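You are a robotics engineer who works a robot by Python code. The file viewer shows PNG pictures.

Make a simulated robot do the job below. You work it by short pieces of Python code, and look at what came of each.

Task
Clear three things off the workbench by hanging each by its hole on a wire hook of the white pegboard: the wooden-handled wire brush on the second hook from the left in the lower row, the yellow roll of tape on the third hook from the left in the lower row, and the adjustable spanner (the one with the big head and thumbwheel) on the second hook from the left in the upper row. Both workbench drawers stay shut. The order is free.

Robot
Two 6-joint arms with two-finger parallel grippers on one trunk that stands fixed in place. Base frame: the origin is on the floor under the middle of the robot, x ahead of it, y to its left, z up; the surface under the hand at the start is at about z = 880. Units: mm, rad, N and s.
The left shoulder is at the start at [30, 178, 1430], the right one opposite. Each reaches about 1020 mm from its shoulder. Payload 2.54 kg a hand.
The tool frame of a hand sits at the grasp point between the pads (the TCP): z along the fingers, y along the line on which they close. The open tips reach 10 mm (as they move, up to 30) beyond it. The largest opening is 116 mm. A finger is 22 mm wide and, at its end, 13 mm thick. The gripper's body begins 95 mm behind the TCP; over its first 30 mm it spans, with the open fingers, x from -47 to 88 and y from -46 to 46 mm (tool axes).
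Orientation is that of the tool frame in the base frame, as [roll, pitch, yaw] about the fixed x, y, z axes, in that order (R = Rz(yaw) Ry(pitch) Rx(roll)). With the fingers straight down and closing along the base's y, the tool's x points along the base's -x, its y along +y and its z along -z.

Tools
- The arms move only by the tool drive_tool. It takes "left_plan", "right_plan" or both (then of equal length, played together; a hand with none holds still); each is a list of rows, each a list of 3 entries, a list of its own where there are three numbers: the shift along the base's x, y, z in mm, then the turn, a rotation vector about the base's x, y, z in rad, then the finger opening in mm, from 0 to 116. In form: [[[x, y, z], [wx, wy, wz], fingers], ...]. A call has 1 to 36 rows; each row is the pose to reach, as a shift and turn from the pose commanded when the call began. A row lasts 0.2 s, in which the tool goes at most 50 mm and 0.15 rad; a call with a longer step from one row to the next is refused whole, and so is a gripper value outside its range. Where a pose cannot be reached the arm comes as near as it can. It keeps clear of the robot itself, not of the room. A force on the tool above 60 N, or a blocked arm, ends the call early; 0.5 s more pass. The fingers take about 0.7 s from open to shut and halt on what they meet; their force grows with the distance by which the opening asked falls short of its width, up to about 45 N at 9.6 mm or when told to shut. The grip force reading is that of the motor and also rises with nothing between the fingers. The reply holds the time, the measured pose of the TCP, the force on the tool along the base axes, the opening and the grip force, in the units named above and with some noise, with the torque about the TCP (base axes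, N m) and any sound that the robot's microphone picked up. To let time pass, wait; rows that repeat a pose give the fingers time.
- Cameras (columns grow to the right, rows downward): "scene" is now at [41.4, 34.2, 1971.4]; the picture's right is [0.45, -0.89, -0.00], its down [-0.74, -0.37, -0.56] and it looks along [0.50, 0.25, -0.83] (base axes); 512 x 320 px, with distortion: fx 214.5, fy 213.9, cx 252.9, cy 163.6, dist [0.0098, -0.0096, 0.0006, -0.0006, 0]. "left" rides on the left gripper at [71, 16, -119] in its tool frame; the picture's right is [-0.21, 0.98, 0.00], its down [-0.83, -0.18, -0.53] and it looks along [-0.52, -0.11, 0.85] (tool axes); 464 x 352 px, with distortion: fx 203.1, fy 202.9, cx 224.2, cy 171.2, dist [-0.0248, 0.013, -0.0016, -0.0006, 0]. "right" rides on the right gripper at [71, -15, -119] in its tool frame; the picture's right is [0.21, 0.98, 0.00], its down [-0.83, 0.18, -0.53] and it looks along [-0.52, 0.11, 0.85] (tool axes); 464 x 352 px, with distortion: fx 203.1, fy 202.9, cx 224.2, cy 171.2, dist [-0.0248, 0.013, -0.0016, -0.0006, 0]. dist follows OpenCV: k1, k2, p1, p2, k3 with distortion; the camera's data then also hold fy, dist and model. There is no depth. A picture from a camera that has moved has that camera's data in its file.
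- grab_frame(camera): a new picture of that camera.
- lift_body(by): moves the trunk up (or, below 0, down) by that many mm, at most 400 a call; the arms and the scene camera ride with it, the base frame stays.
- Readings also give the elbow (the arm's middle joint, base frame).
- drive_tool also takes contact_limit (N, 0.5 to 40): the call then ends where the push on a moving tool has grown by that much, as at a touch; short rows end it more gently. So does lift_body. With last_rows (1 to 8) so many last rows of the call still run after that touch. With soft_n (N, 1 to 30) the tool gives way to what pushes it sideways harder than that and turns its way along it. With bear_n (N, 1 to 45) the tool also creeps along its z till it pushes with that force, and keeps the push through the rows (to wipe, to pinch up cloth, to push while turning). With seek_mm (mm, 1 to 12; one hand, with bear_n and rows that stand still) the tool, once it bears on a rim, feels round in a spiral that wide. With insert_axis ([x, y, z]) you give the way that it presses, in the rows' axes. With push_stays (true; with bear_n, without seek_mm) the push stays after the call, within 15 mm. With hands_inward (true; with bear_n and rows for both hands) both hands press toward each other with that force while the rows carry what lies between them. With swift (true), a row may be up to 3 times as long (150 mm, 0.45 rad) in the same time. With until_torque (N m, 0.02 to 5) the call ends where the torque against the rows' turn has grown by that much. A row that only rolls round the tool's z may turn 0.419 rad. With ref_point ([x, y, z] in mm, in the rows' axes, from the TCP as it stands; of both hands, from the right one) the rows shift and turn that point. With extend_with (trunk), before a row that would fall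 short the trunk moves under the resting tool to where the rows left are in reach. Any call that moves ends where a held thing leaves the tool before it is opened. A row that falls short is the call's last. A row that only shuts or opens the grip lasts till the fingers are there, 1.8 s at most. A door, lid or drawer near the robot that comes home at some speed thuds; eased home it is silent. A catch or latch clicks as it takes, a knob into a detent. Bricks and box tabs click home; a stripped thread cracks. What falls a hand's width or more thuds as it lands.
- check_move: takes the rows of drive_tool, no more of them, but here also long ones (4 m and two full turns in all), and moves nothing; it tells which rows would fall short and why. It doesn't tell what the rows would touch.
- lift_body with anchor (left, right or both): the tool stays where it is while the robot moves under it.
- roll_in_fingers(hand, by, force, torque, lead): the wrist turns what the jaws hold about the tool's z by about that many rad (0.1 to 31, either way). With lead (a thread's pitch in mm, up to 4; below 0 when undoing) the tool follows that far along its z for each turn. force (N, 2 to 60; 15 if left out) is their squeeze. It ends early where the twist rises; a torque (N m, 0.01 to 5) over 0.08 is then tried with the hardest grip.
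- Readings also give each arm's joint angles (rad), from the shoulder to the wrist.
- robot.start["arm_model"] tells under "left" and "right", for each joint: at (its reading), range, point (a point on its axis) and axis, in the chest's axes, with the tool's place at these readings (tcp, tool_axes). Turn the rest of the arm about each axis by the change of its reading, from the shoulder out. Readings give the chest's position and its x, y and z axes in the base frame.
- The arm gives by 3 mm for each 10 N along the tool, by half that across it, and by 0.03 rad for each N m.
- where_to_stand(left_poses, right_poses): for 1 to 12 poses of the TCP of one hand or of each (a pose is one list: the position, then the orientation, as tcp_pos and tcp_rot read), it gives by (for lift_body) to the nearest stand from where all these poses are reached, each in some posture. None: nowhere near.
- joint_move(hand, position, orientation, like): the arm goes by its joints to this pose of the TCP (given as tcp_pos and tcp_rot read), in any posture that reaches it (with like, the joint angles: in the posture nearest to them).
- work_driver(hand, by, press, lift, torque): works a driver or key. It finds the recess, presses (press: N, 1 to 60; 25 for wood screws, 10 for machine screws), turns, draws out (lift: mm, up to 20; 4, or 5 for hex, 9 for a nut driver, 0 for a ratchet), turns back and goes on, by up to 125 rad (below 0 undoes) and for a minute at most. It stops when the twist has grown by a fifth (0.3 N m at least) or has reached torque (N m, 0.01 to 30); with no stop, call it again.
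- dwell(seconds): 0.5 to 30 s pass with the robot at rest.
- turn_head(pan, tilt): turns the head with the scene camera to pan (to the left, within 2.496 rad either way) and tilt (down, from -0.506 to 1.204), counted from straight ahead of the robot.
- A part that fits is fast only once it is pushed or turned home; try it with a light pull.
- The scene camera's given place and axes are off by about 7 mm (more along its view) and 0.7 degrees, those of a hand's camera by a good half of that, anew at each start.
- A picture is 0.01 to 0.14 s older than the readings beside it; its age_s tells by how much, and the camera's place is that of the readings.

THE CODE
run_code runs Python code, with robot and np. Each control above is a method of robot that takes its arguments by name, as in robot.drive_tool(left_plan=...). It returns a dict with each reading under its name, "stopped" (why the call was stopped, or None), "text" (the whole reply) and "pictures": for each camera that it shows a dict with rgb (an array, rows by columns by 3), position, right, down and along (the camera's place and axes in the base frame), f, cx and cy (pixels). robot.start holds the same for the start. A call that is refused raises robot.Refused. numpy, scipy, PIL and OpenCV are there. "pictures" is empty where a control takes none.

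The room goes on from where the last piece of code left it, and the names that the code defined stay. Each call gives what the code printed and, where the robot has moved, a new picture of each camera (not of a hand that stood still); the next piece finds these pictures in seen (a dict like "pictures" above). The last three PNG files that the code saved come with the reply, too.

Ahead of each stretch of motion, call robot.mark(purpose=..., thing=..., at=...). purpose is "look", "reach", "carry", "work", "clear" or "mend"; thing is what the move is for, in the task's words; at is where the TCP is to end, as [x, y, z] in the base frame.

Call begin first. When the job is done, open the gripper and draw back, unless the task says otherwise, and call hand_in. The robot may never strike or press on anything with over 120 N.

Request:
begin()

```text
The code runs in /workdir/runs/start0.
time_s: 0.0
left_tcp_pos: [371.4, 218.9, 1804.7]
left_tcp_rot: [-3.141, -0.002, 3.141]
left_contact_force: [1.0, -0.6, 0.6]
left_ft_torque: [0.0, -0.03, 0.03]
left_grip_width: 116.2
left_gripper_force: 0.0
left_joint angles: [0.12, 0.175, 0.0, 0.578, 0.0, 1.569, -0.12]
left_elbow: [92.0, 187.3, 1778.2]
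right_tcp_pos: [399.7, -161.4, 1752.9]
right_tcp_rot: [3.142, -0.001, 3.141]
right_contact_force: [1.3, -0.2, 1.7]
right_ft_torque: [0.02, 0.03, -0.01]
right_grip_width: 116.0
right_gripper_force: 0.1
right_joint angles: [-0.047, 0.066, 0.0, 0.841, 0.0, 1.569, 0.047]
right_elbow: [51.5, -178.5, 1781.9]
trunk travel left (down, up): [-478.0, 62.0]
chest position: [2.1, -0.7, 1429.6]
chest axes: [[1.0, 0.0, -0.0019], [0.0, 1.0, -0.0002], [0.0019, 0.0002, 1.0]]
head pan, tilt: [0.464, 0.977]
at 0 s; pictures: scene, right, left
```

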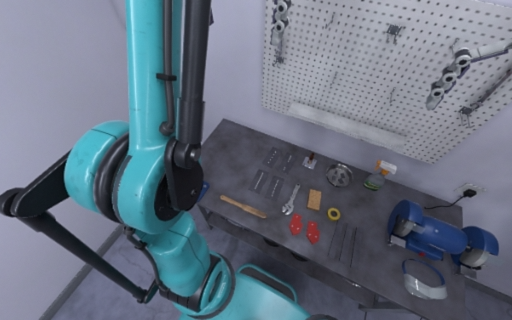

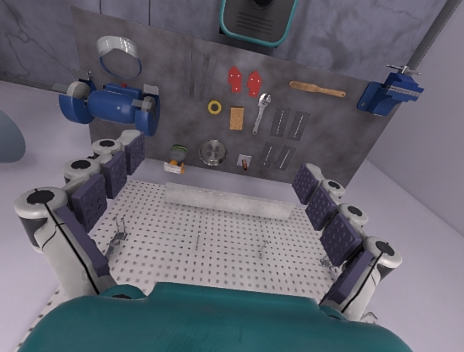

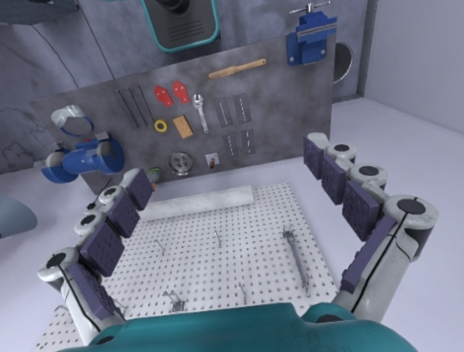

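```python
import cv2, json
from PIL import Image
st=robot.start
print(st.keys())
for k,v in st.items():
    if k not in('pictures',): print(k, v)
for k,p in st['pictures'].items():
    print(k,{a:(b if a!='rgb' else b.shape) for a,b in p.items()})
def save(p,name,s=3,box=None):
    im=p['rgb'] if isinstance(p,dict) else p
    im=np.asarray(im).astype(np.uint8)
    if box: im=im[box[1]:box[3],box[0]:box[2]]
    im=cv2.resize(im,None,fx=s,fy=s,interpolation=cv2.INTER_CUBIC)
    Image.fromarray(im).save(name)
for k,p in st['pictures'].items(): save(p,k+'0.png')
```

```text
dict_keys(['stopped', 'text', 'time_s', 'left_tcp_pos', 'left_tcp_rot', 'left_contact_force', 'left_ft_torque', 'left_grip_width', 'left_gripper_force', 'left_joint angles', 'left_elbow', 'right_tcp_pos', 'right_tcp_rot', 'right_contact_force', 'right_ft_torque', 'right_grip_width', 'right_gripper_force', 'right_joint angles', 'right_elbow', 'trunk travel left (down, up)', 'chest position', 'chest axes', 'head pan, tilt', 'pictures', 'arm_model'])
stopped None
text time_s: 0.0
left_tcp_pos: [371.4, 218.9, 1804.7]
left_tcp_rot: [-3.141, -0.002, 3.141]
left_contact_force: [1.0, -0.6, 0.6]
left_ft_torque: [0.0, -0.03, 0.03]
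left_grip_width: 116.2
left_gripper_force: 0.0
left_joint angles: [0.12, 0.175, 0.0, 0.578, 0.0, 1.569, -0.12]
left_elbow: [92.0, 187.3, 1778.2]
right_tcp_pos: [399.7, -161.4, 1752.9]
right_tcp_rot: [3.142, -0.001, 3.141]
right_contact_force: [1.3, -0.2, 1.7]
right_ft_torque: [0.02, 0.03, -0.01]
right_grip_width: 116.0
right_gripper_force: 0.1
right_joint angles: [-0.047, 0.066, 0.0, 0.841, 0.0, 1.569, 0.047]
right_elbow: [51.5, -178.5, 1781.9]
trunk travel left (down, up): [-478.0, 62.0]
chest position: [2.1, -0.7, 1429.6]
chest axes: [[1.0, 0.0, -0.0019], [0.0, 1.0, -0.0002], [0.0019, 0.0002, 1.0]]
head pan, tilt: [0.464, 0.977]
time_s 0.0
left_tcp_pos [371.4, 218.9, 1804.7]
left_tcp_rot [-3.141, -0.002, 3.141]
left_contact_force [1.0, -0.6, 0.6]
left_ft_torque [0.0, -0.03, 0.03]
left_grip_width 116.2
left_gripper_force 0.0
left_joint angles [0.12, 0.175, 0.0, 0.578, 0.0, 1.569, -0.12]
left_elbow [92.0, 187.3, 1778.2]
right_tcp_pos [399.7, -161.4, 1752.9]
right_tcp_rot [3.142, -0.001, 3.141]
right_contact_force [1.3, -0.2, 1.7]
right_ft_torque [0.02, 0.03, -0.01]
right_grip_width 116.0
right_gripper_force 0.1
right_joint angles [-0.047, 0.066, 0.0, 0.841, 0.0, 1.569, 0.047]
right_elbow [51.5, -178.5, 1781.9]
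trunk travel left (down, up) [-478.0, 62.0]
chest position [2.1, -0.7, 1429.6]
chest axes [[1.0, 0.0, -0.0019], [0.0, 1.0, -0.0002], [0.0019, 0.0002, 1.0]]
head pan, tilt [0.464, 0.977]
arm_model {'left': {'at': [0.1206, 0.17506, 0.0, 0.57788, 0.0, 1.56975, -0.1206], 'range': [[-2.25147, 2.25147], [-0.90757, 1.46608], [0.0, 0.0], [0.48869, 2.9147], [-2.86234, 2.86234], [-2.00713, 2.00713], [-3.00197, 3.00197]], 'point': [[27.5, 177.9, -162.4], [27.2, 177.9, 1.4], [45.4, 180.1, 105.9], [87.7, 185.3, 349.7], [264.2, 206.7, 623.4], [363.5, 218.7, 623.6], [363.7, 218.7, 558.6]], 'axis': [[-0.0019, -0.0002, 1.0], [0.0, 0.0, 0.0], [0.0, 0.0, 0.0], [0.0, 0.0, 0.0], [-0.9927, -0.1203, -0.0019], [-0.1203, 0.9927, -0.0001], [-0.003, -0.0002, 1.0]], 'slides': [False, False, False, False, False, False, False], 'tcp': [364.2, 218.8, 378.6], 'tool_axes': [[-1.0, 0.0, -0.003], [0.0, 1.0, 0.0002], [0.003, 0.0002, -1.0]]}, 'right': {'at': [-0.04782, 0.0665, 0.0, 0.84055, 0.0, 1.56975, 0.04765], 'range': [[-2.25147, 2.25147], [-0.90757, 1.46608], [0.0, 0.0], [0.48869, 2.9147], [-2.86234, 2.86234], [-2.00713, 2.00713], [-3.00197, 3.00197]], 'point': [[27.5, -178.3, -162.4], [27.2, -178.4, 1.3], [34.1, -178.0, 107.2], [50.0, -177.3, 354.2], [292.5, -165.7, 572.4], [392.3, -160.9, 572.6], [392.5, -160.9, 507.6]], 'axis': [[0.0019, 0.0002, -1.0], [0.0, 0.0, 0.0], [0.0, 0.0, 0.0], [0.0, 0.0, 0.0], [0.9989, 0.0477, 0.0019], [-0.0477, 0.9989, 0.0], [0.0029, 0.0001, -1.0]], 'slides': [False, False, False, False, False, False, False], 'tcp': [393.1, -160.9, 327.6], 'tool_axes': [[-1.0, -0.0001, -0.0029], [-0.0001, 1.0, 0.0001], [0.0029, 0.0001, -1.0]]}}
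scene {'position': array([  41.4,   34.2, 1971.4]), 'right': array([ 4.484e-01, -8.938e-01, -7.000e-04]), 'down': array([-0.7424, -0.372 , -0.5573]), 'along': array([ 0.4978,  0.2504, -0.8303]), 'f': 214.5, 'cx': 252.9, 'cy': 163.6, 'fy': 213.9, 'dist': array([ 0.0098, -0.0096,  0.0006, -0.0006,  0.    ]), 'model': 'radial', 'age_s': 0.102, 'rgb': (320, 512, 3)}
right {'position': array([ 328.5, -177.4, 1875.2]), 'right': array([-0.2144,  0.9768,  0.0015]), 'down': array([0.8265, 0.1806, 0.5331]), 'along': array([ 0.5204,  0.1154, -0.8461]), 'f': 203.1, 'cx': 224.2, 'cy': 171.2, 'fy': 202.9, 'dist': array([-0.0248,  0.013 , -0.0016, -0.0006,  0.    ]), 'model': 'radial', 'age_s': 0.075, 'rgb': (352, 464, 3)}
left {'position': array([ 300.5,  235.9, 1922.9]), 'right': array([ 2.137e-01,  9.769e-01, -5.000e-04]), 'down': array([ 0.8272, -0.1807,  0.5321]), 'along': array([ 0.5198, -0.1141, -0.8466]), 'f': 203.1, 'cx': 224.2, 'cy': 171.2, 'fy': 202.9, 'dist': array([-0.0248,  0.013 , -0.0016, -0.0006,  0.    ]), 'model': 'radial', 'age_s': 0.078, 'rgb': (352, 464, 3)}
at 0 s; pictures: scene0.png, right0.png, left0.png
```

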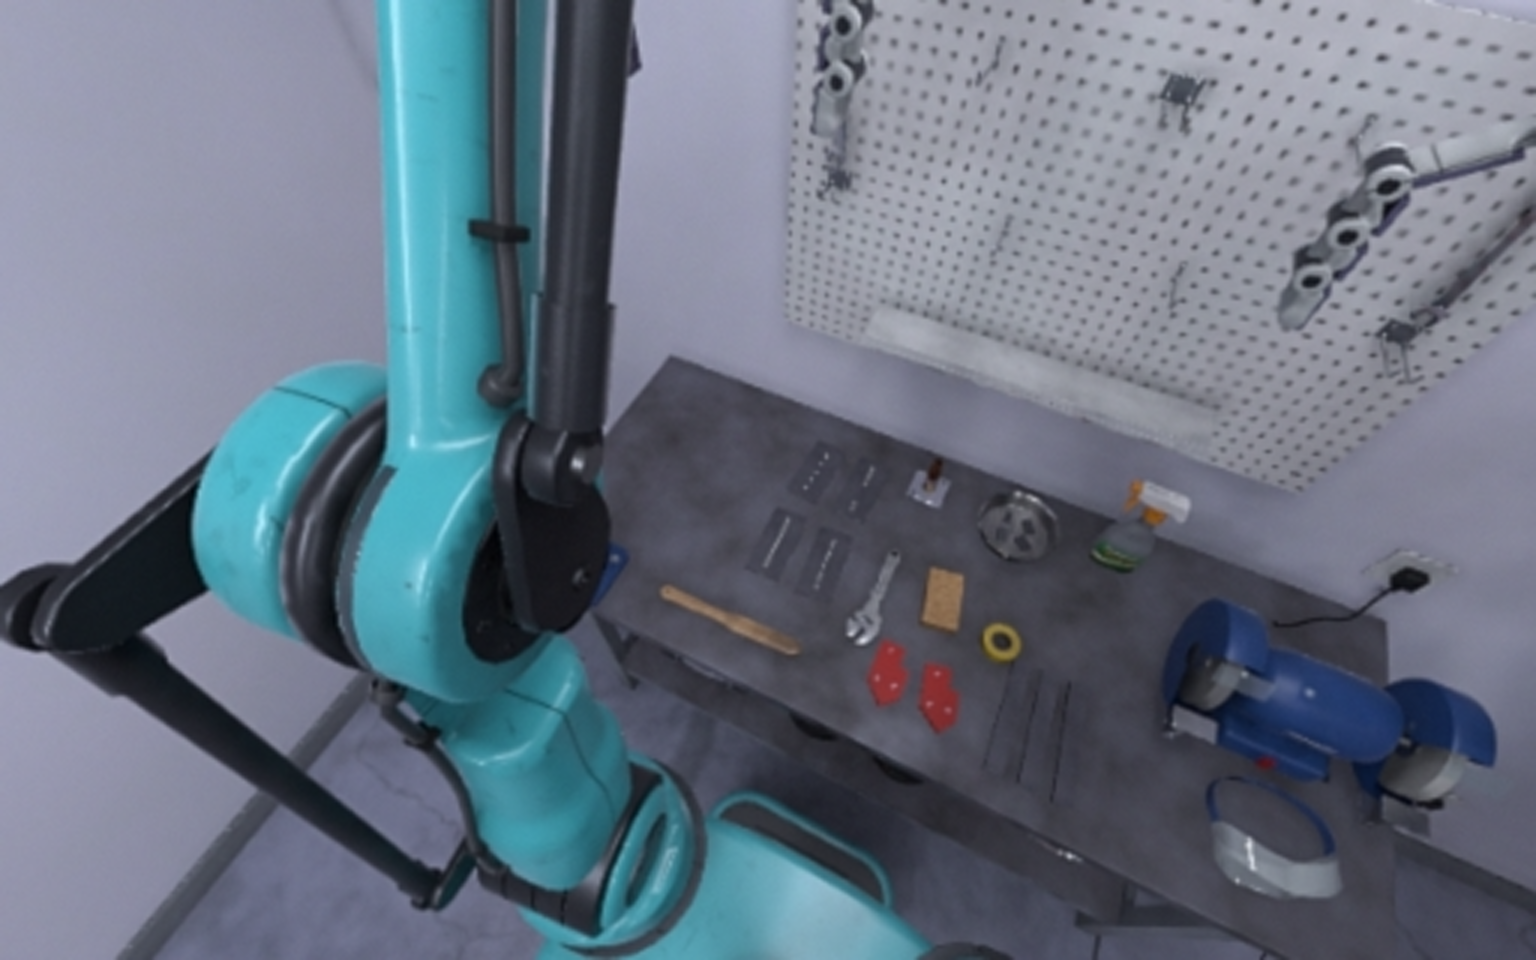

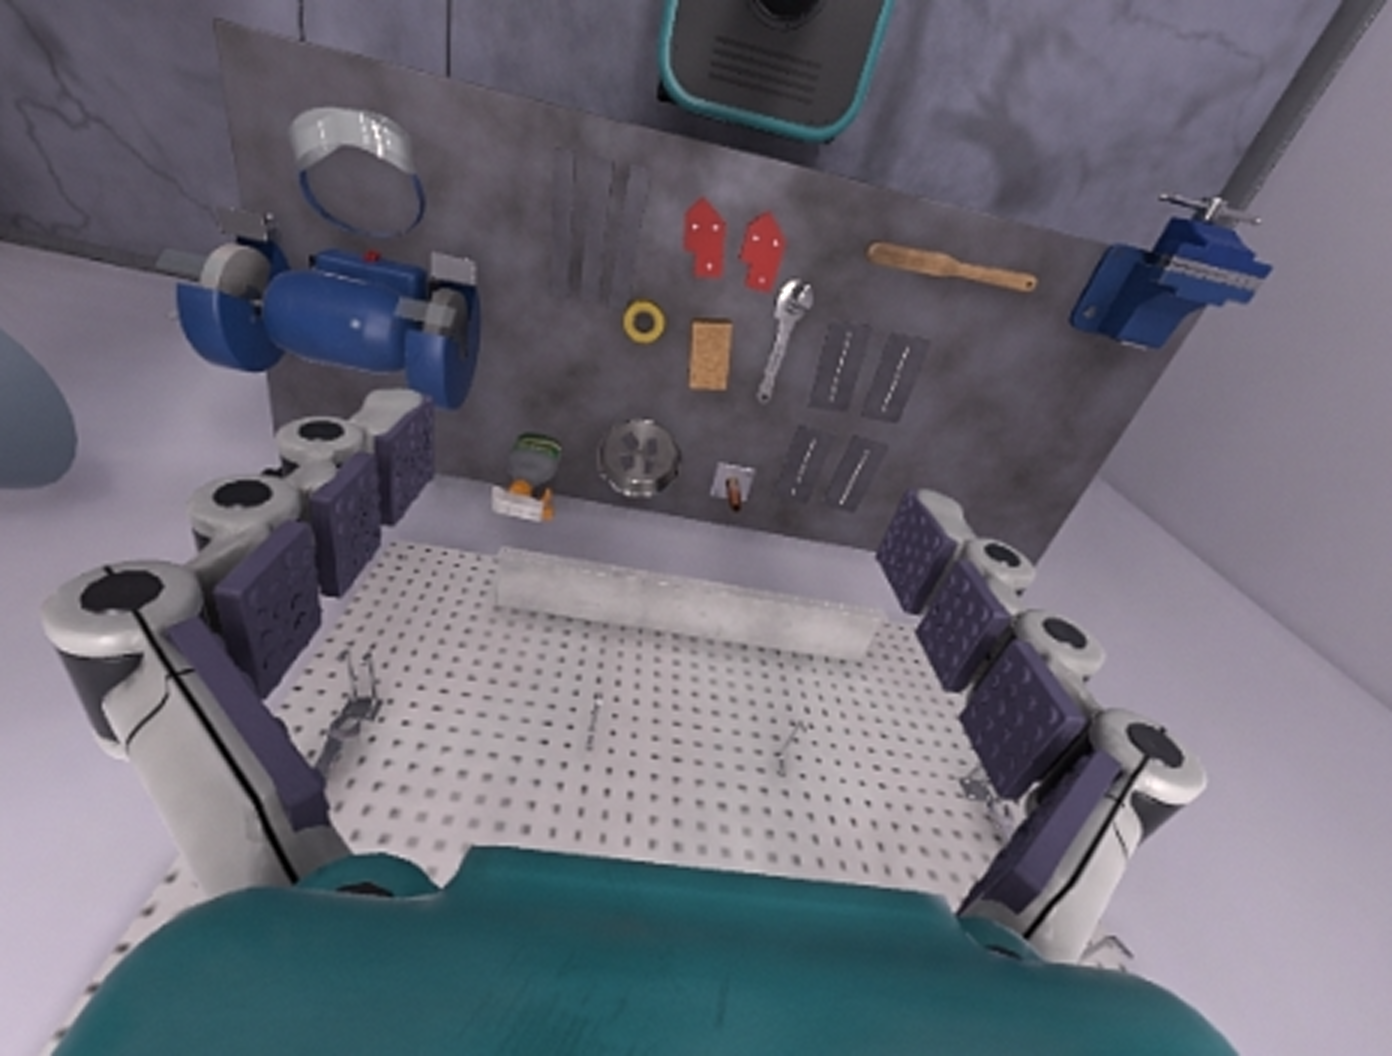

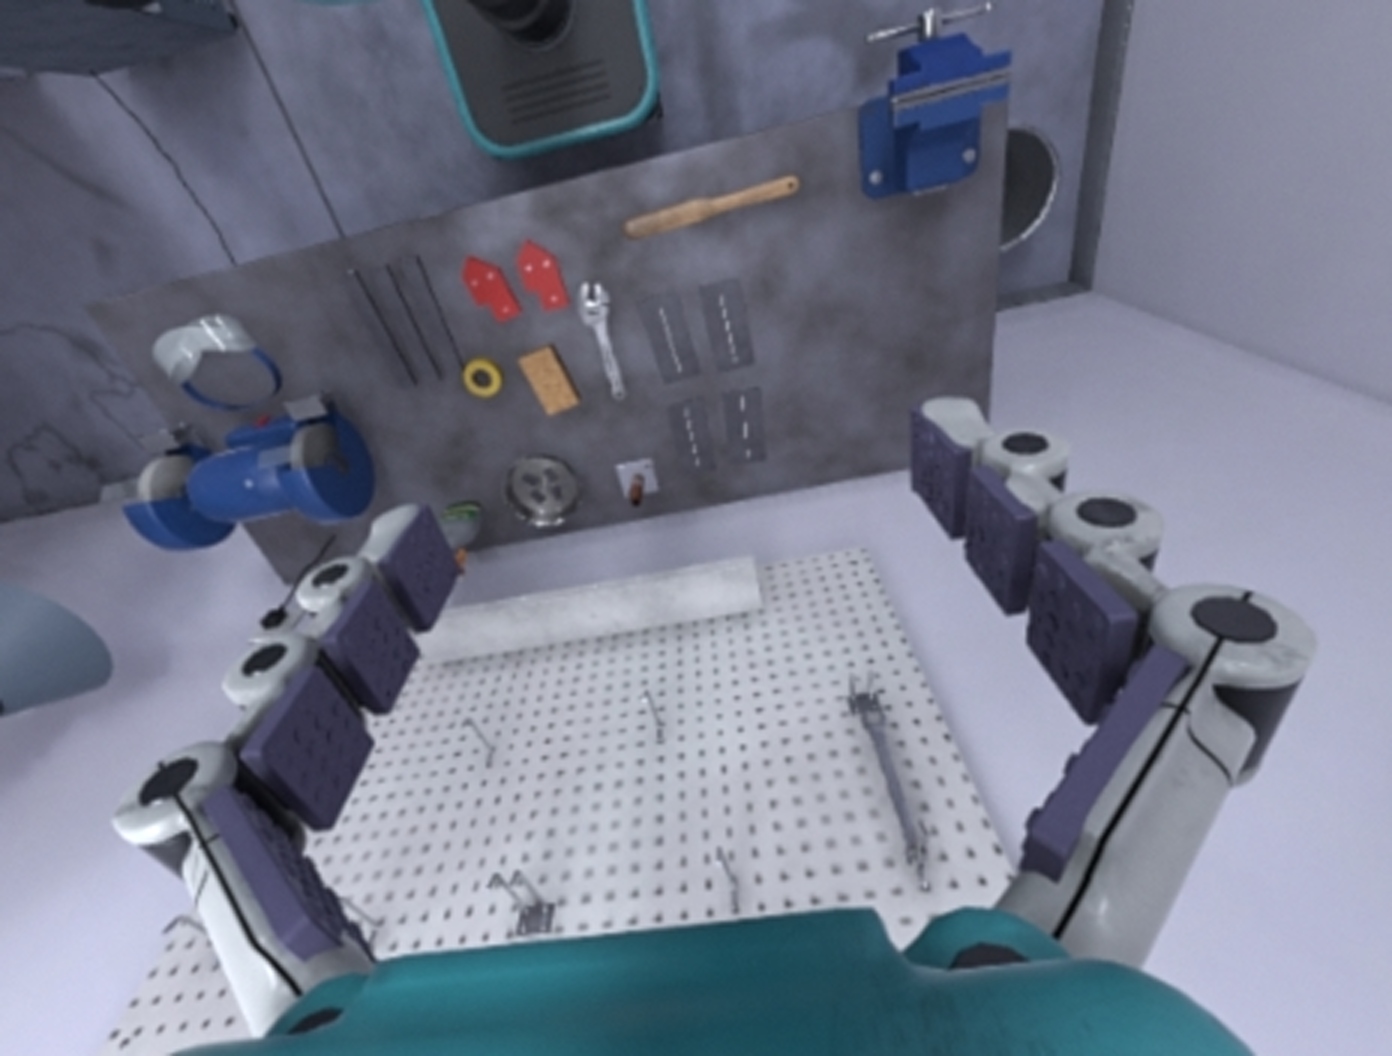

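```python
from scipy.spatial.transform import Rotation as Rot
from scipy.optimize import least_squares
np.set_printoptions(precision=3,suppress=True,linewidth=160)
def Kmat(p): return np.array([[p['f'],0,p['cx']],[0,p.get('fy',p['f']),p['cy']],[0,0,1.]])
def Rc(p):
    M=np.array([p['right'],p['down'],p['along']],float).T
    U,_,V=np.linalg.svd(M); return U@V
def ray(p,uv):
    n=cv2.undistortPoints(np.array([[uv]],float),Kmat(p),np.array(p['dist'],float))[0,0]
    d=Rc(p)@np.array([n[0],n[1],1.]); return np.array(p['position'],float),d/np.linalg.norm(d)
def proj(p,X):
    X=np.atleast_2d(np.array(X,float)); Xc=(X-np.array(p['position']))@Rc(p)
    uv,_=cv2.projectPoints(Xc,np.zeros(3),np.zeros(3),Kmat(p),np.array(p['dist'],float)); return uv[:,0]
def onplane(p,uv,val,ax=2):
    o,d=ray(p,uv); return o+d*(val-o[ax])/d[ax]
def tri(obs):
    A=np.zeros((3,3));b=np.zeros(3)
    for p,uv in obs:
        o,d=ray(p,uv);M=np.eye(3)-np.outer(d,d);A+=M;b+=M@o
    X=np.linalg.solve(A,b)
    return X,[np.round(proj(p,X)[0]-uv,1) for p,uv in obs]
def u3(x,y,s=3,o=(0,0)): return np.array([(x+.5)/s-.5+o[0],(y+.5)/s-.5+o[1]])
P0=st['pictures']
print('tape',tri([(P0['scene'],u3(1001,641)),(P0['right'],u3(644,322)),(P0['left'],u3(482,378))]))
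print('brush hole',tri([(P0['scene'],u3(668,593)),(P0['right'],u3(1030,283)),(P0['left'],u3(791,185))]))
print('spanner hole',tri([(P0['scene'],u3(895,553)),(P0['right'],u3(764,398)),(P0['left'],u3(619,394))]))
print('board corner',tri([(P0['scene'],u3(787,320)),(P0['left'],u3(866,547))]))
print('hook L2 base',tri([(P0['scene'],u3(1010,219)),(P0['right'],u3(781,772)),(P0['left'],u3(660,740))]))
robot.mark(purpose='look',thing='pegboard hooks',at=[371,219,1805])
r=robot.turn_head(pan=0.0,tilt=0.62); print(r['text'])
```

```text
tape (array([ 583.136, -161.54 ,  911.924]), [array([1.3, 1.1]), array([1.2, 0.1]), array([0.6, 0.6])])
brush hole (array([399.254, 390.305, 927.168]), [array([0.8, 1. ]), array([0.9, 0.5]), array([0.6, 0.2])])
spanner hole (array([665.837,  59.739, 904.57 ]), [array([0.9, 1.2]), array([1.1, 0.1]), array([0.5, 0.9])])
board corner (array([ 891.65 ,  407.403, 1159.856]), [array([-0.4,  0.2]), array([-0.3,  0.4])])
hook L2 base (array([ 920.193,   84.649, 1438.016]), [array([0.5, 1.3]), array([0.8, 0.5]), array([0.4, 0.8])])
time_s: 1.3
left_tcp_pos: [370.9, 219.3, 1804.3]
left_tcp_rot: [-3.141, -0.002, 3.141]
left_contact_force: [0.2, 0.3, 0.6]
left_ft_torque: [-0.01, 0.0, 0.0]
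left_grip_width: 116.2
left_gripper_force: 0.1
left_joint angles: [0.122, 0.173, 0.0, 0.581, 0.0, 1.571, -0.122]
left_elbow: [90.4, 189.0, 1778.5]
right_tcp_pos: [399.2, -161.0, 1752.6]
right_tcp_rot: [3.142, -0.001, 3.141]
right_contact_force: [0.1, 0.0, 1.0]
right_ft_torque: [-0.02, 0.01, 0.04]
right_grip_width: 116.0
right_gripper_force: 0.1
right_joint angles: [-0.049, 0.065, 0.0, 0.843, 0.0, 1.571, 0.049]
right_elbow: [51.5, -178.5, 1781.9]
trunk travel left (down, up): [-478.0, 62.0]
chest position: [2.0, -0.6, 1429.6]
chest axes: [[1.0, 0.0, -0.0019], [0.0, 1.0, -0.0002], [0.0019, 0.0002, 1.0]]
head pan, tilt: [0.0, 0.62]
at 1 s; pictures: scene
```

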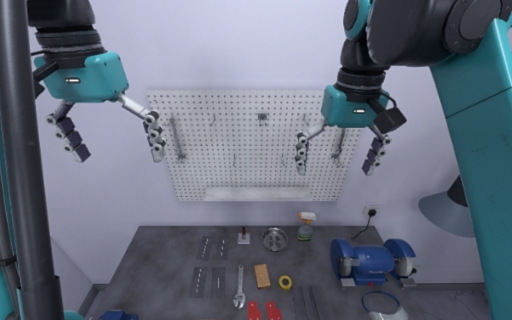

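```python
def grab(cam,n=6):
    ims=[];
    for i in range(n):
        r=robot.grab_frame(camera=cam); p=r['pictures'][cam]; ims.append(p['rgb'].astype(float))
    p=dict(p); p['rgb']=np.clip(np.mean(ims,0)+.5,0,255).astype(np.uint8); return p
S1=grab('scene',8); L1=grab('left',8); R1=grab('right',8)
print({a:b for a,b in S1.items() if a!='rgb'})
save(S1,'a.png',6,(135,80,385,215))
save(S1,'b.png',6,(180,210,340,320))
save(L1,'c.png',6,(130,205,330,325))
```

```text
{'position': array([  68.3,    0.4, 2002.1]), 'right': array([ 0., -1.,  0.]), 'down': array([-0.583, -0.   , -0.813]), 'along': array([ 0.813,  0.   , -0.583]), 'f': 214.5, 'cx': 252.9, 'cy': 163.6, 'fy': 213.9, 'dist': array([ 0.01 , -0.01 ,  0.001, -0.001,  0.   ]), 'model': 'radial', 'age_s': 0.079}
at 1 s; pictures: a.png, b.png, c.png
```

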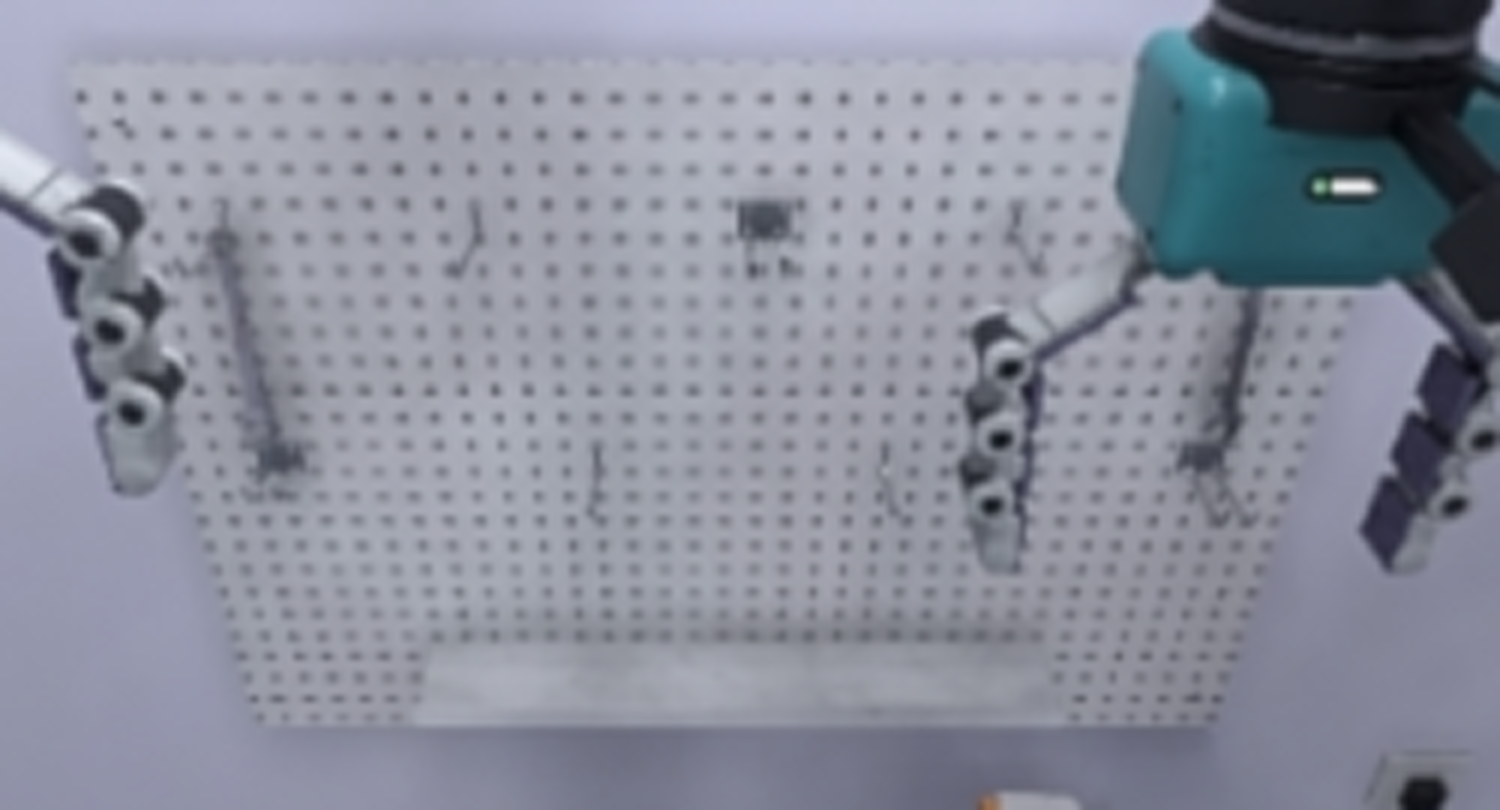

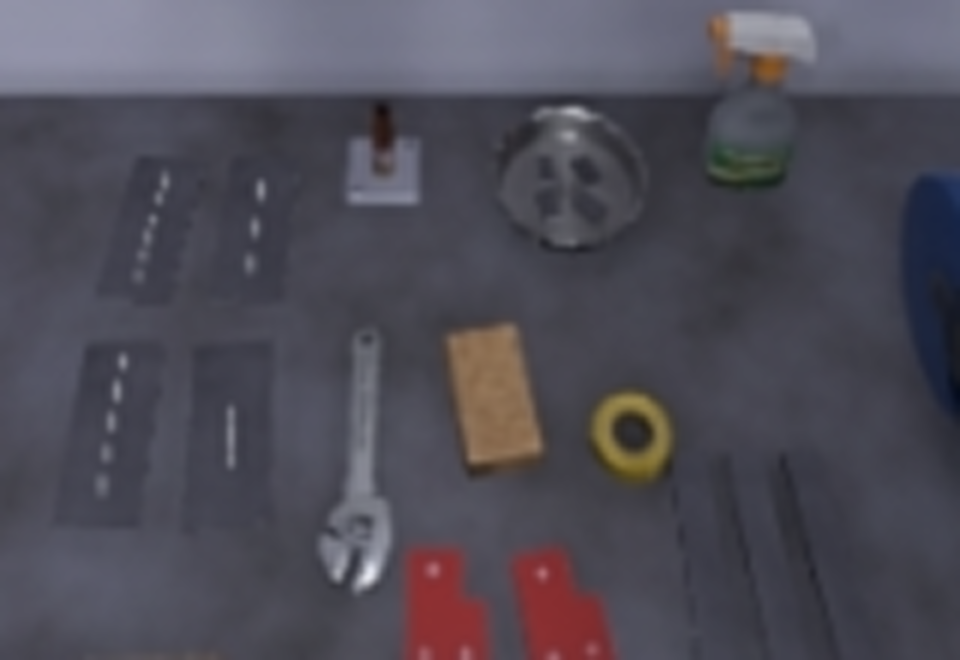

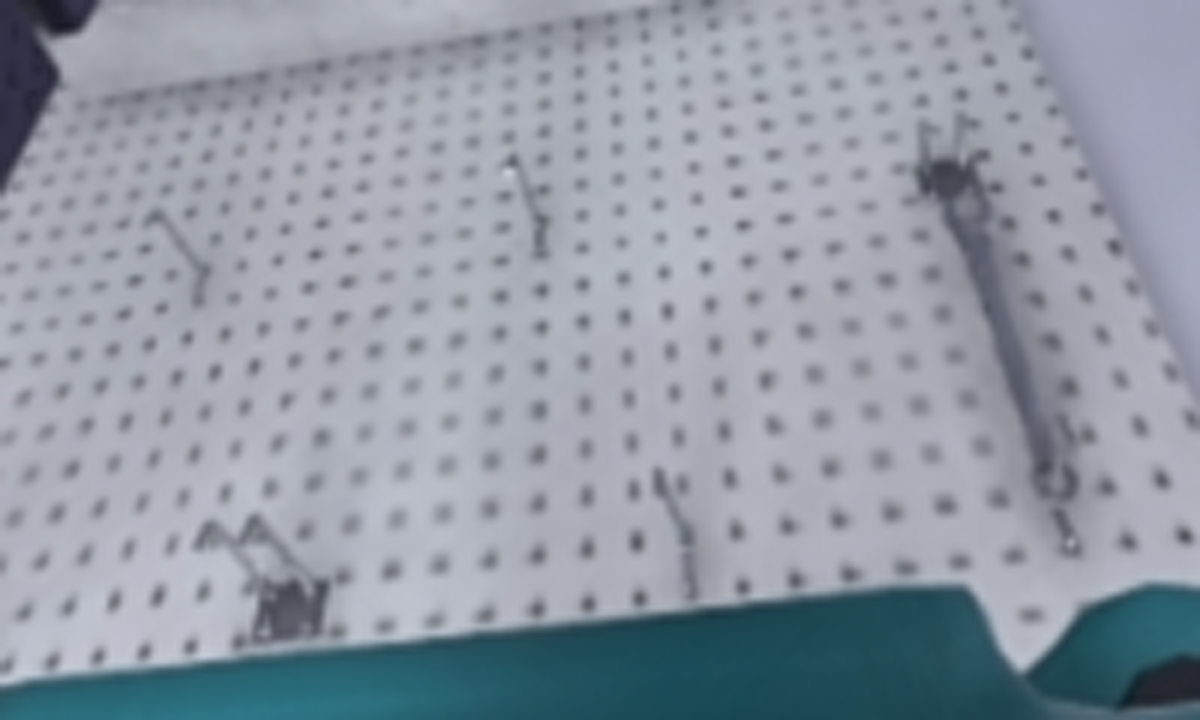

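```python
S0=P0['scene']
a6=lambda x,y:u3(x,y,6,(135,80)); c6=lambda x,y:u3(x,y,6,(130,205))
print('U2 top',tri([(S1,a6(476,204)),(L1,c6(692,594))]))
print('U2 root',tri([(S1,a6(478,238)),(L1,c6(688,535))]))
print('U2 bend',tri([(S1,a6(459,272)),(L1,c6(660,470))]))
print('L2 top',tri([(S1,a6(597,446)),(L1,c6(541,254)),(R1,u3(781,772))]))
print('L2 root',tri([(S1,a6(599,472)),(L1,c6(542,220)),(R1,u3(777,756))]))
print('L2 bend',tri([(S1,a6(592,520)),(L1,c6(513,157)),(R1,u3(801,723))]))
print('L3 top',tri([(S1,a6(886,446)),(L1,c6(198,302)),(R1,u3(590,748))]))
print('L3 bend',tri([(S1,a6(897,520)),(L1,c6(158,212)),(R1,u3(598,697))]))
def rectify(p,X0,yr=(450,-520),zr=(1800,1100),res=0.7):
    ys=np.arange(yr[0],yr[1],-res); zs=np.arange(zr[0],zr[1],-res)
    Y,Z=np.meshgrid(ys,zs); P=np.stack([np.full(Y.size,X0),Y.ravel(),Z.ravel()],1)
    uv=fproj(p,P).reshape(Y.shape+(2,)).astype(np.float32)
    return cv2.remap(p['rgb'],uv[...,0],uv[...,1],cv2.INTER_CUBIC),ys,zs
def fproj(p,X):
    X=np.atleast_2d(np.array(X,float)); Xc=(X-np.array(p['position']))@Rc(p)
    return cproj(p,Xc)
def cproj(p,Xc):
    z=np.where(Xc[:,2]>1,Xc[:,2],1e-3)
    x=Xc[:,0]/z;y=Xc[:,1]/z;k1,k2,p1,p2,k3=p['dist'];r2=x*x+y*y
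    r2c=np.minimum(r2,3.0)
    f=1+k1*r2c+k2*r2c*r2c
    xd=x*f+2*p1*x*y+p2*(r2+2*x*x); yd=y*f+p1*(r2+2*y*y)+2*p2*x*y
    return np.stack([p['f']*xd+p['cx'],p['fy']*yd+p['cy']],1)
for n,p in (('a',S1),('b',L1),('c',R1)):
    im,ys,zs=rectify(p,910); Image.fromarray(im).save(n+'.png')
```

```text
U2 top (array([ 907.52 ,  162.003, 1649.995]), [array([-0.1,  1. ]), array([0. , 1.8])])
U2 root (array([ 902.857,  162.666, 1626.442]), [array([-0.1,  1.1]), array([-0. ,  1.9])])
U2 bend (array([ 823.184,  162.183, 1638.169]), [array([-0.2,  1.3]), array([-0.1,  2.2])])
L2 top (array([ 920.059,   85.277, 1439.603]), [array([1. , 1.4]), array([0.5, 0.8]), array([1. , 1.3])])
L2 root (array([ 922.131,   85.084, 1414.   ]), [array([1. , 1.3]), array([0.5, 1.2]), array([1. , 0.6])])
L2 bend (array([ 843.993,   85.304, 1426.603]), [array([0.8, 0.8]), array([0.4, 0.5]), array([0.8, 0.6])])
L3 top (array([ 918.91 , -140.724, 1441.482]), [array([0.4, 1.3]), array([-0.,  1.]), array([0.5, 0.9])])
L3 bend (array([ 849.6  , -143.376, 1424.248]), [array([0.6, 0.5]), array([0.2, 0.7]), array([0.7, 0. ])])
at 1 s; pictures: a.png, b.png, c.png
```

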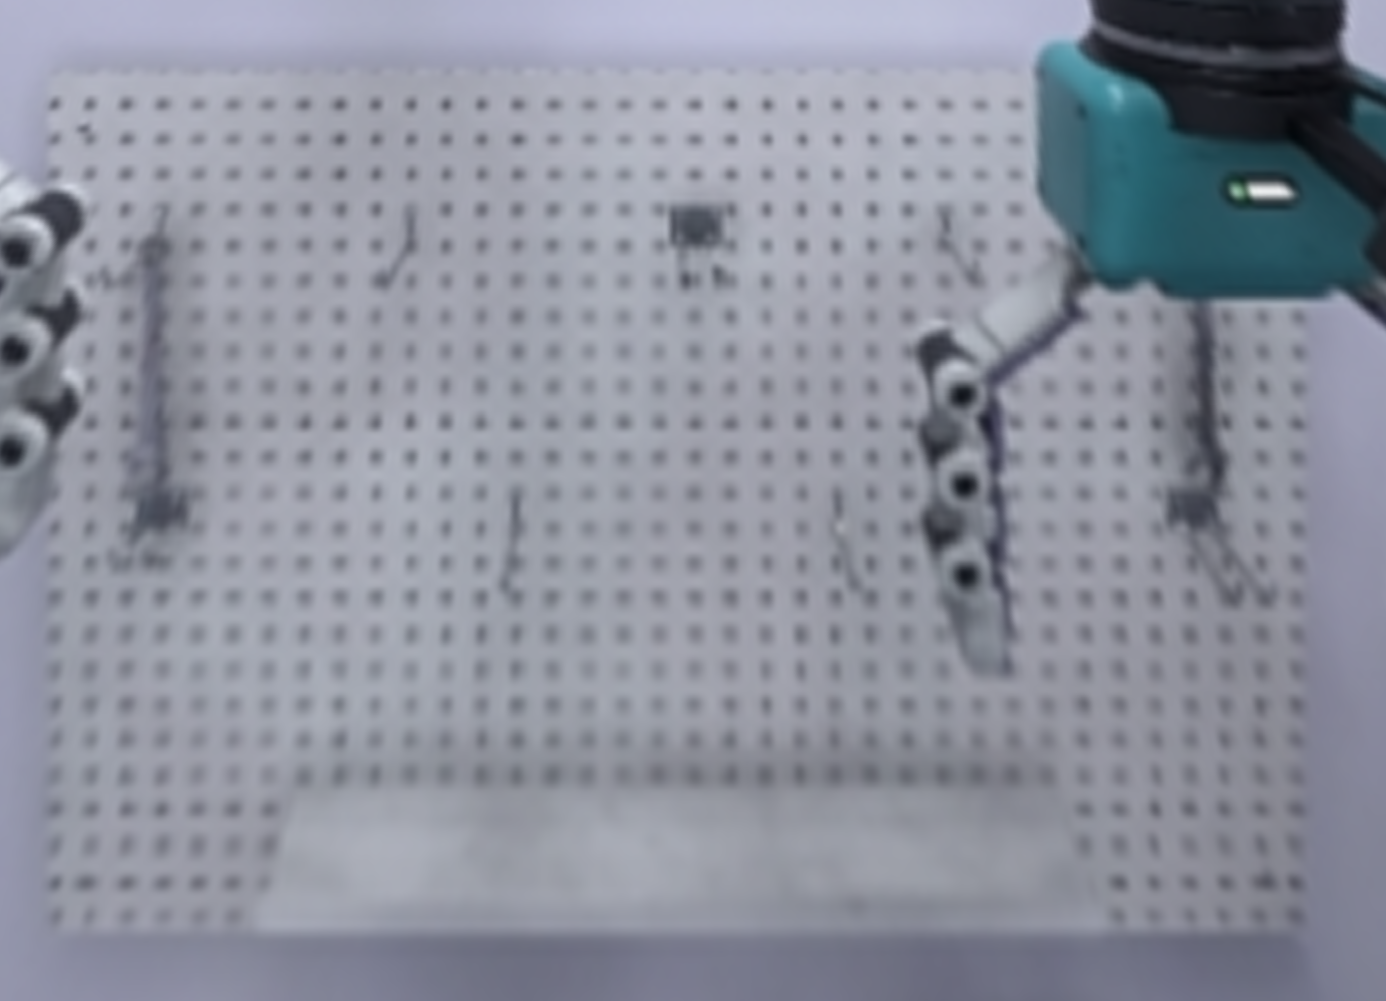

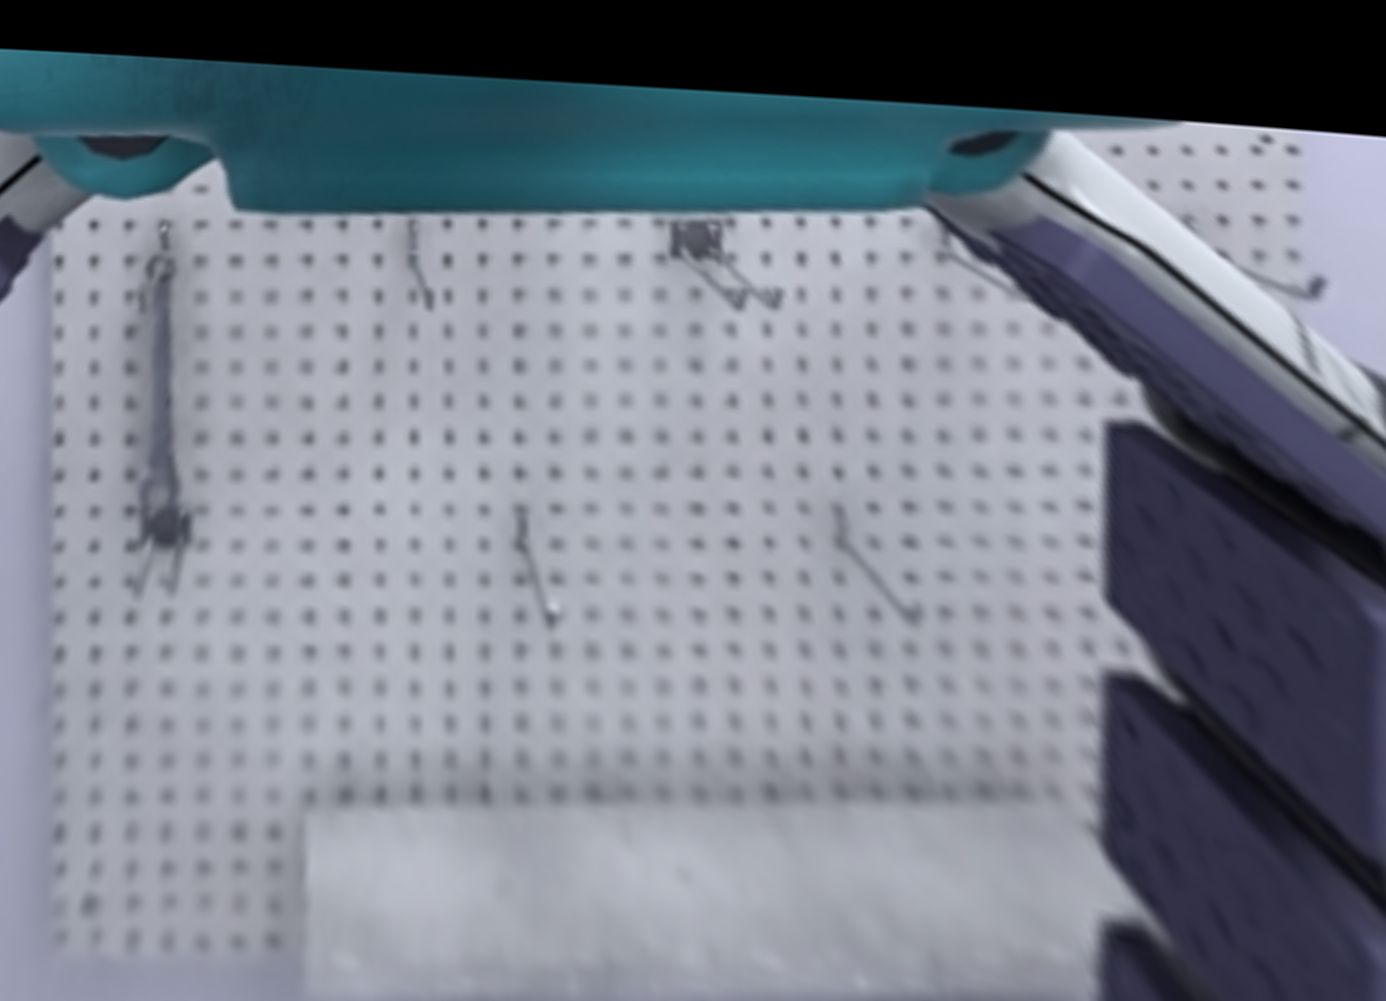

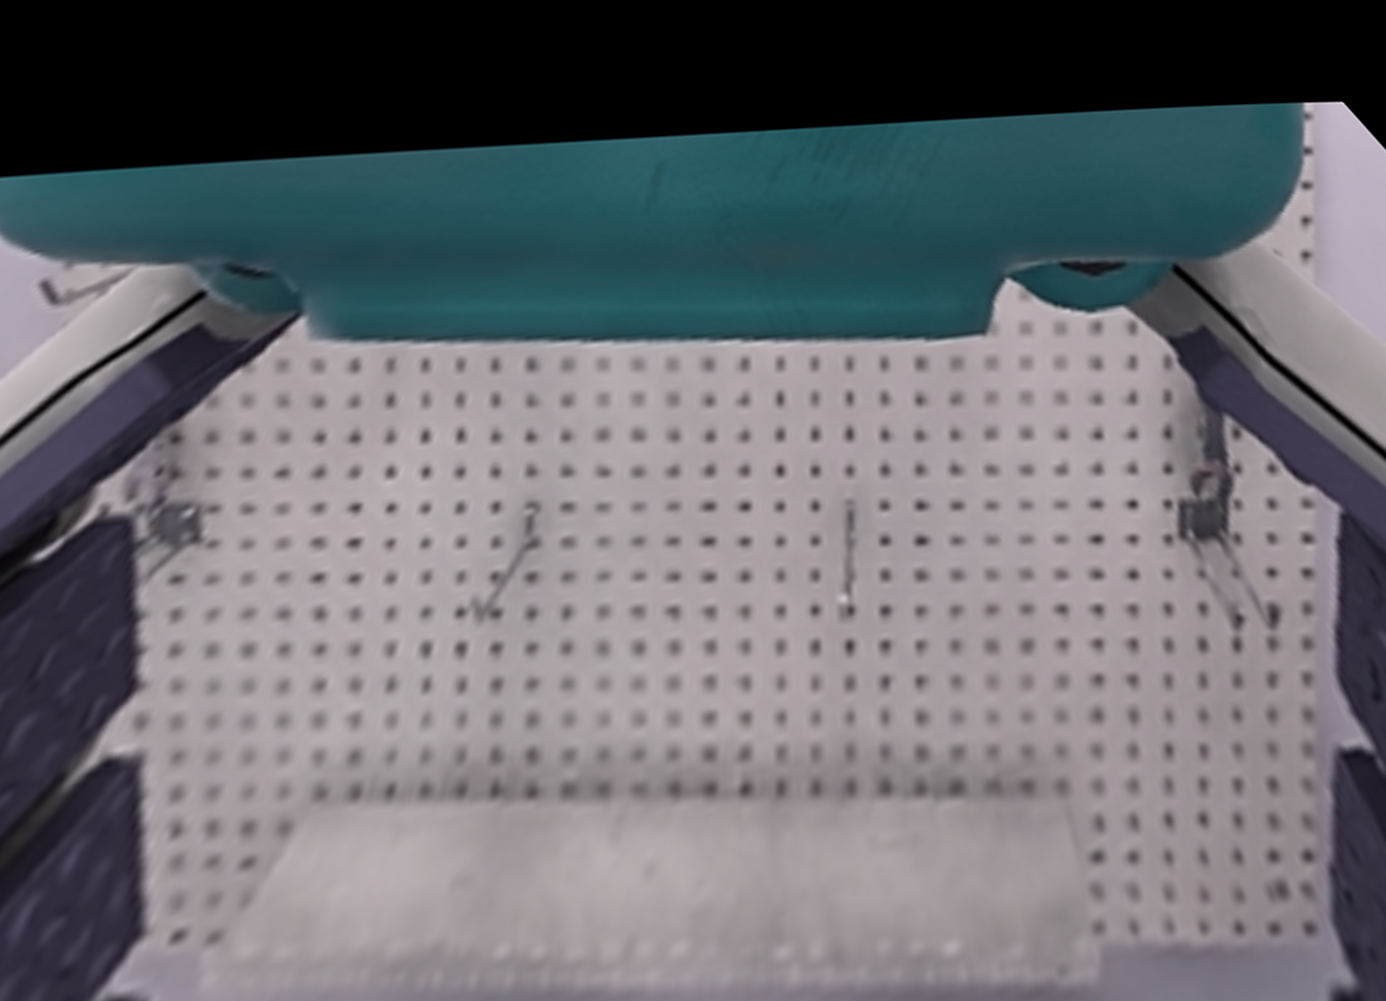

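```python
from scipy import ndimage as ndi
def blobs(p,thr=4.0,s1=0.8,s2=2.5):
    g=cv2.cvtColor(p['rgb'],cv2.COLOR_RGB2GRAY).astype(float)
    d=ndi.gaussian_filter(g,s2)-ndi.gaussian_filter(g,s1)
    mx=(d==ndi.maximum_filter(d,3))&(d>thr)&(ndi.gaussian_filter(g,s2)>110)
    ys,xs=np.nonzero(mx); out=[]
    for y,x in zip(ys,xs):
        if y<2 or x<2 or y>=g.shape[0]-2 or x>=g.shape[1]-2: continue
        dx=(d[y,x+1]-d[y,x-1])/2;dy=(d[y+1,x]-d[y-1,x])/2
        H=np.array([[d[y,x+1]+d[y,x-1]-2*d[y,x],(d[y+1,x+1]+d[y-1,x-1]-d[y+1,x-1]-d[y-1,x+1])/4],[0,d[y+1,x]+d[y-1,x]-2*d[y,x]]]);H[1,0]=H[0,1]
        if np.linalg.det(H)<=0: continue
        o=-np.linalg.solve(H,[dx,dy])
        if np.abs(o).max()<1: out.append([x+o[0],y+o[1]])
    return np.array(out)
PITCH=25.4
II,JJ=np.meshgrid(np.arange(36),np.arange(24)); IJ=np.stack([II.ravel(),JJ.ravel()],1)
def gridB(ij,pitch=None):
    pitch=pitch or PITCH; ij=np.atleast_2d(ij)
    return np.stack([np.zeros(len(ij)),-(ij[:,0]-13)*pitch,-(ij[:,1]-11)*pitch],1)   # origin: top hole of hook L2
def withpose(p,pos,R):
    q=dict(p);q['position']=np.array(pos,float);q['right'],q['down'],q['along']=R[:,0],R[:,1],R[:,2];return q
from scipy.spatial import cKDTree
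def pnp(p,pred,tols=(1.8,1.2,0.8,0.6),q0=None,**kw):
    B=blobs(p,**kw);T=cKDTree(B);G=gridB(IJ)
    q=q0 or withpose(p,np.array(p['position'])-[920,85,1440],Rc(p))
    for tol in tols:
        d,k=T.query(pred);m=d<tol
        R0=Rc(q);t0=q['position']
        f=lambda x:(fproj(withpose(p,t0+x[:3],Rot.from_rotvec(x[3:]/500).as_matrix()@R0),G[m])-B[k[m]]).ravel()
        s=least_squares(f,np.zeros(6),loss='soft_l1',f_scale=0.2)
        q=withpose(p,t0+s.x[:3],Rot.from_rotvec(s.x[3:]/500).as_matrix()@R0);pred=fproj(q,G)
    q['ij']=IJ[m];q['uv']=B[k[m]]
    print('n',m.sum(),'rms',np.sqrt(np.mean(s.fun**2)).round(3),'origin',np.array(p['position'])-q['position'],'drot deg',np.degrees(Rot.from_matrix(Rc(q)@Rc(p).T).as_rotvec()))
    return q
def predfrom(p,px,py,pitch=24.85):
    return fproj(p,gridB(IJ,pitch)+[910,450-.7*px,1800-.7*py])
S1b=pnp(S1,predfrom(S1,517,493));L1b=pnp(L1,predfrom(L1,520,509));R1b=pnp(R1,predfrom(R1,531,506,24.75))
S0b=pnp(S0,fproj(S0,gridB(IJ,24.85)+onplane(S0,u3(1010,219),910,0)))
for n,p in (('a',S0b),('b',L1b),('c',R1b)):
    im,ys,zs=rectify(p,0,(380,-620),(320,-330),0.7); Image.fromarray(im).save(n+'.png')
```

```text
n 612 rms 0.126 origin [ 924.407   87.926 1436.414] drot deg [-0.09   0.434 -0.087]
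n 513 rms 0.146 origin [ 929.397   83.297 1437.729] drot deg [ 0.224 -0.538 -0.09 ]
n 450 rms 0.13 origin [ 927.562   82.137 1435.565] drot deg [ 0.08  -0.115 -0.287]
n 605 rms 0.136 origin [ 921.719   86.419 1436.382] drot deg [-0.267  0.413 -0.096]
at 1 s; pictures: a.png, b.png, c.png
```

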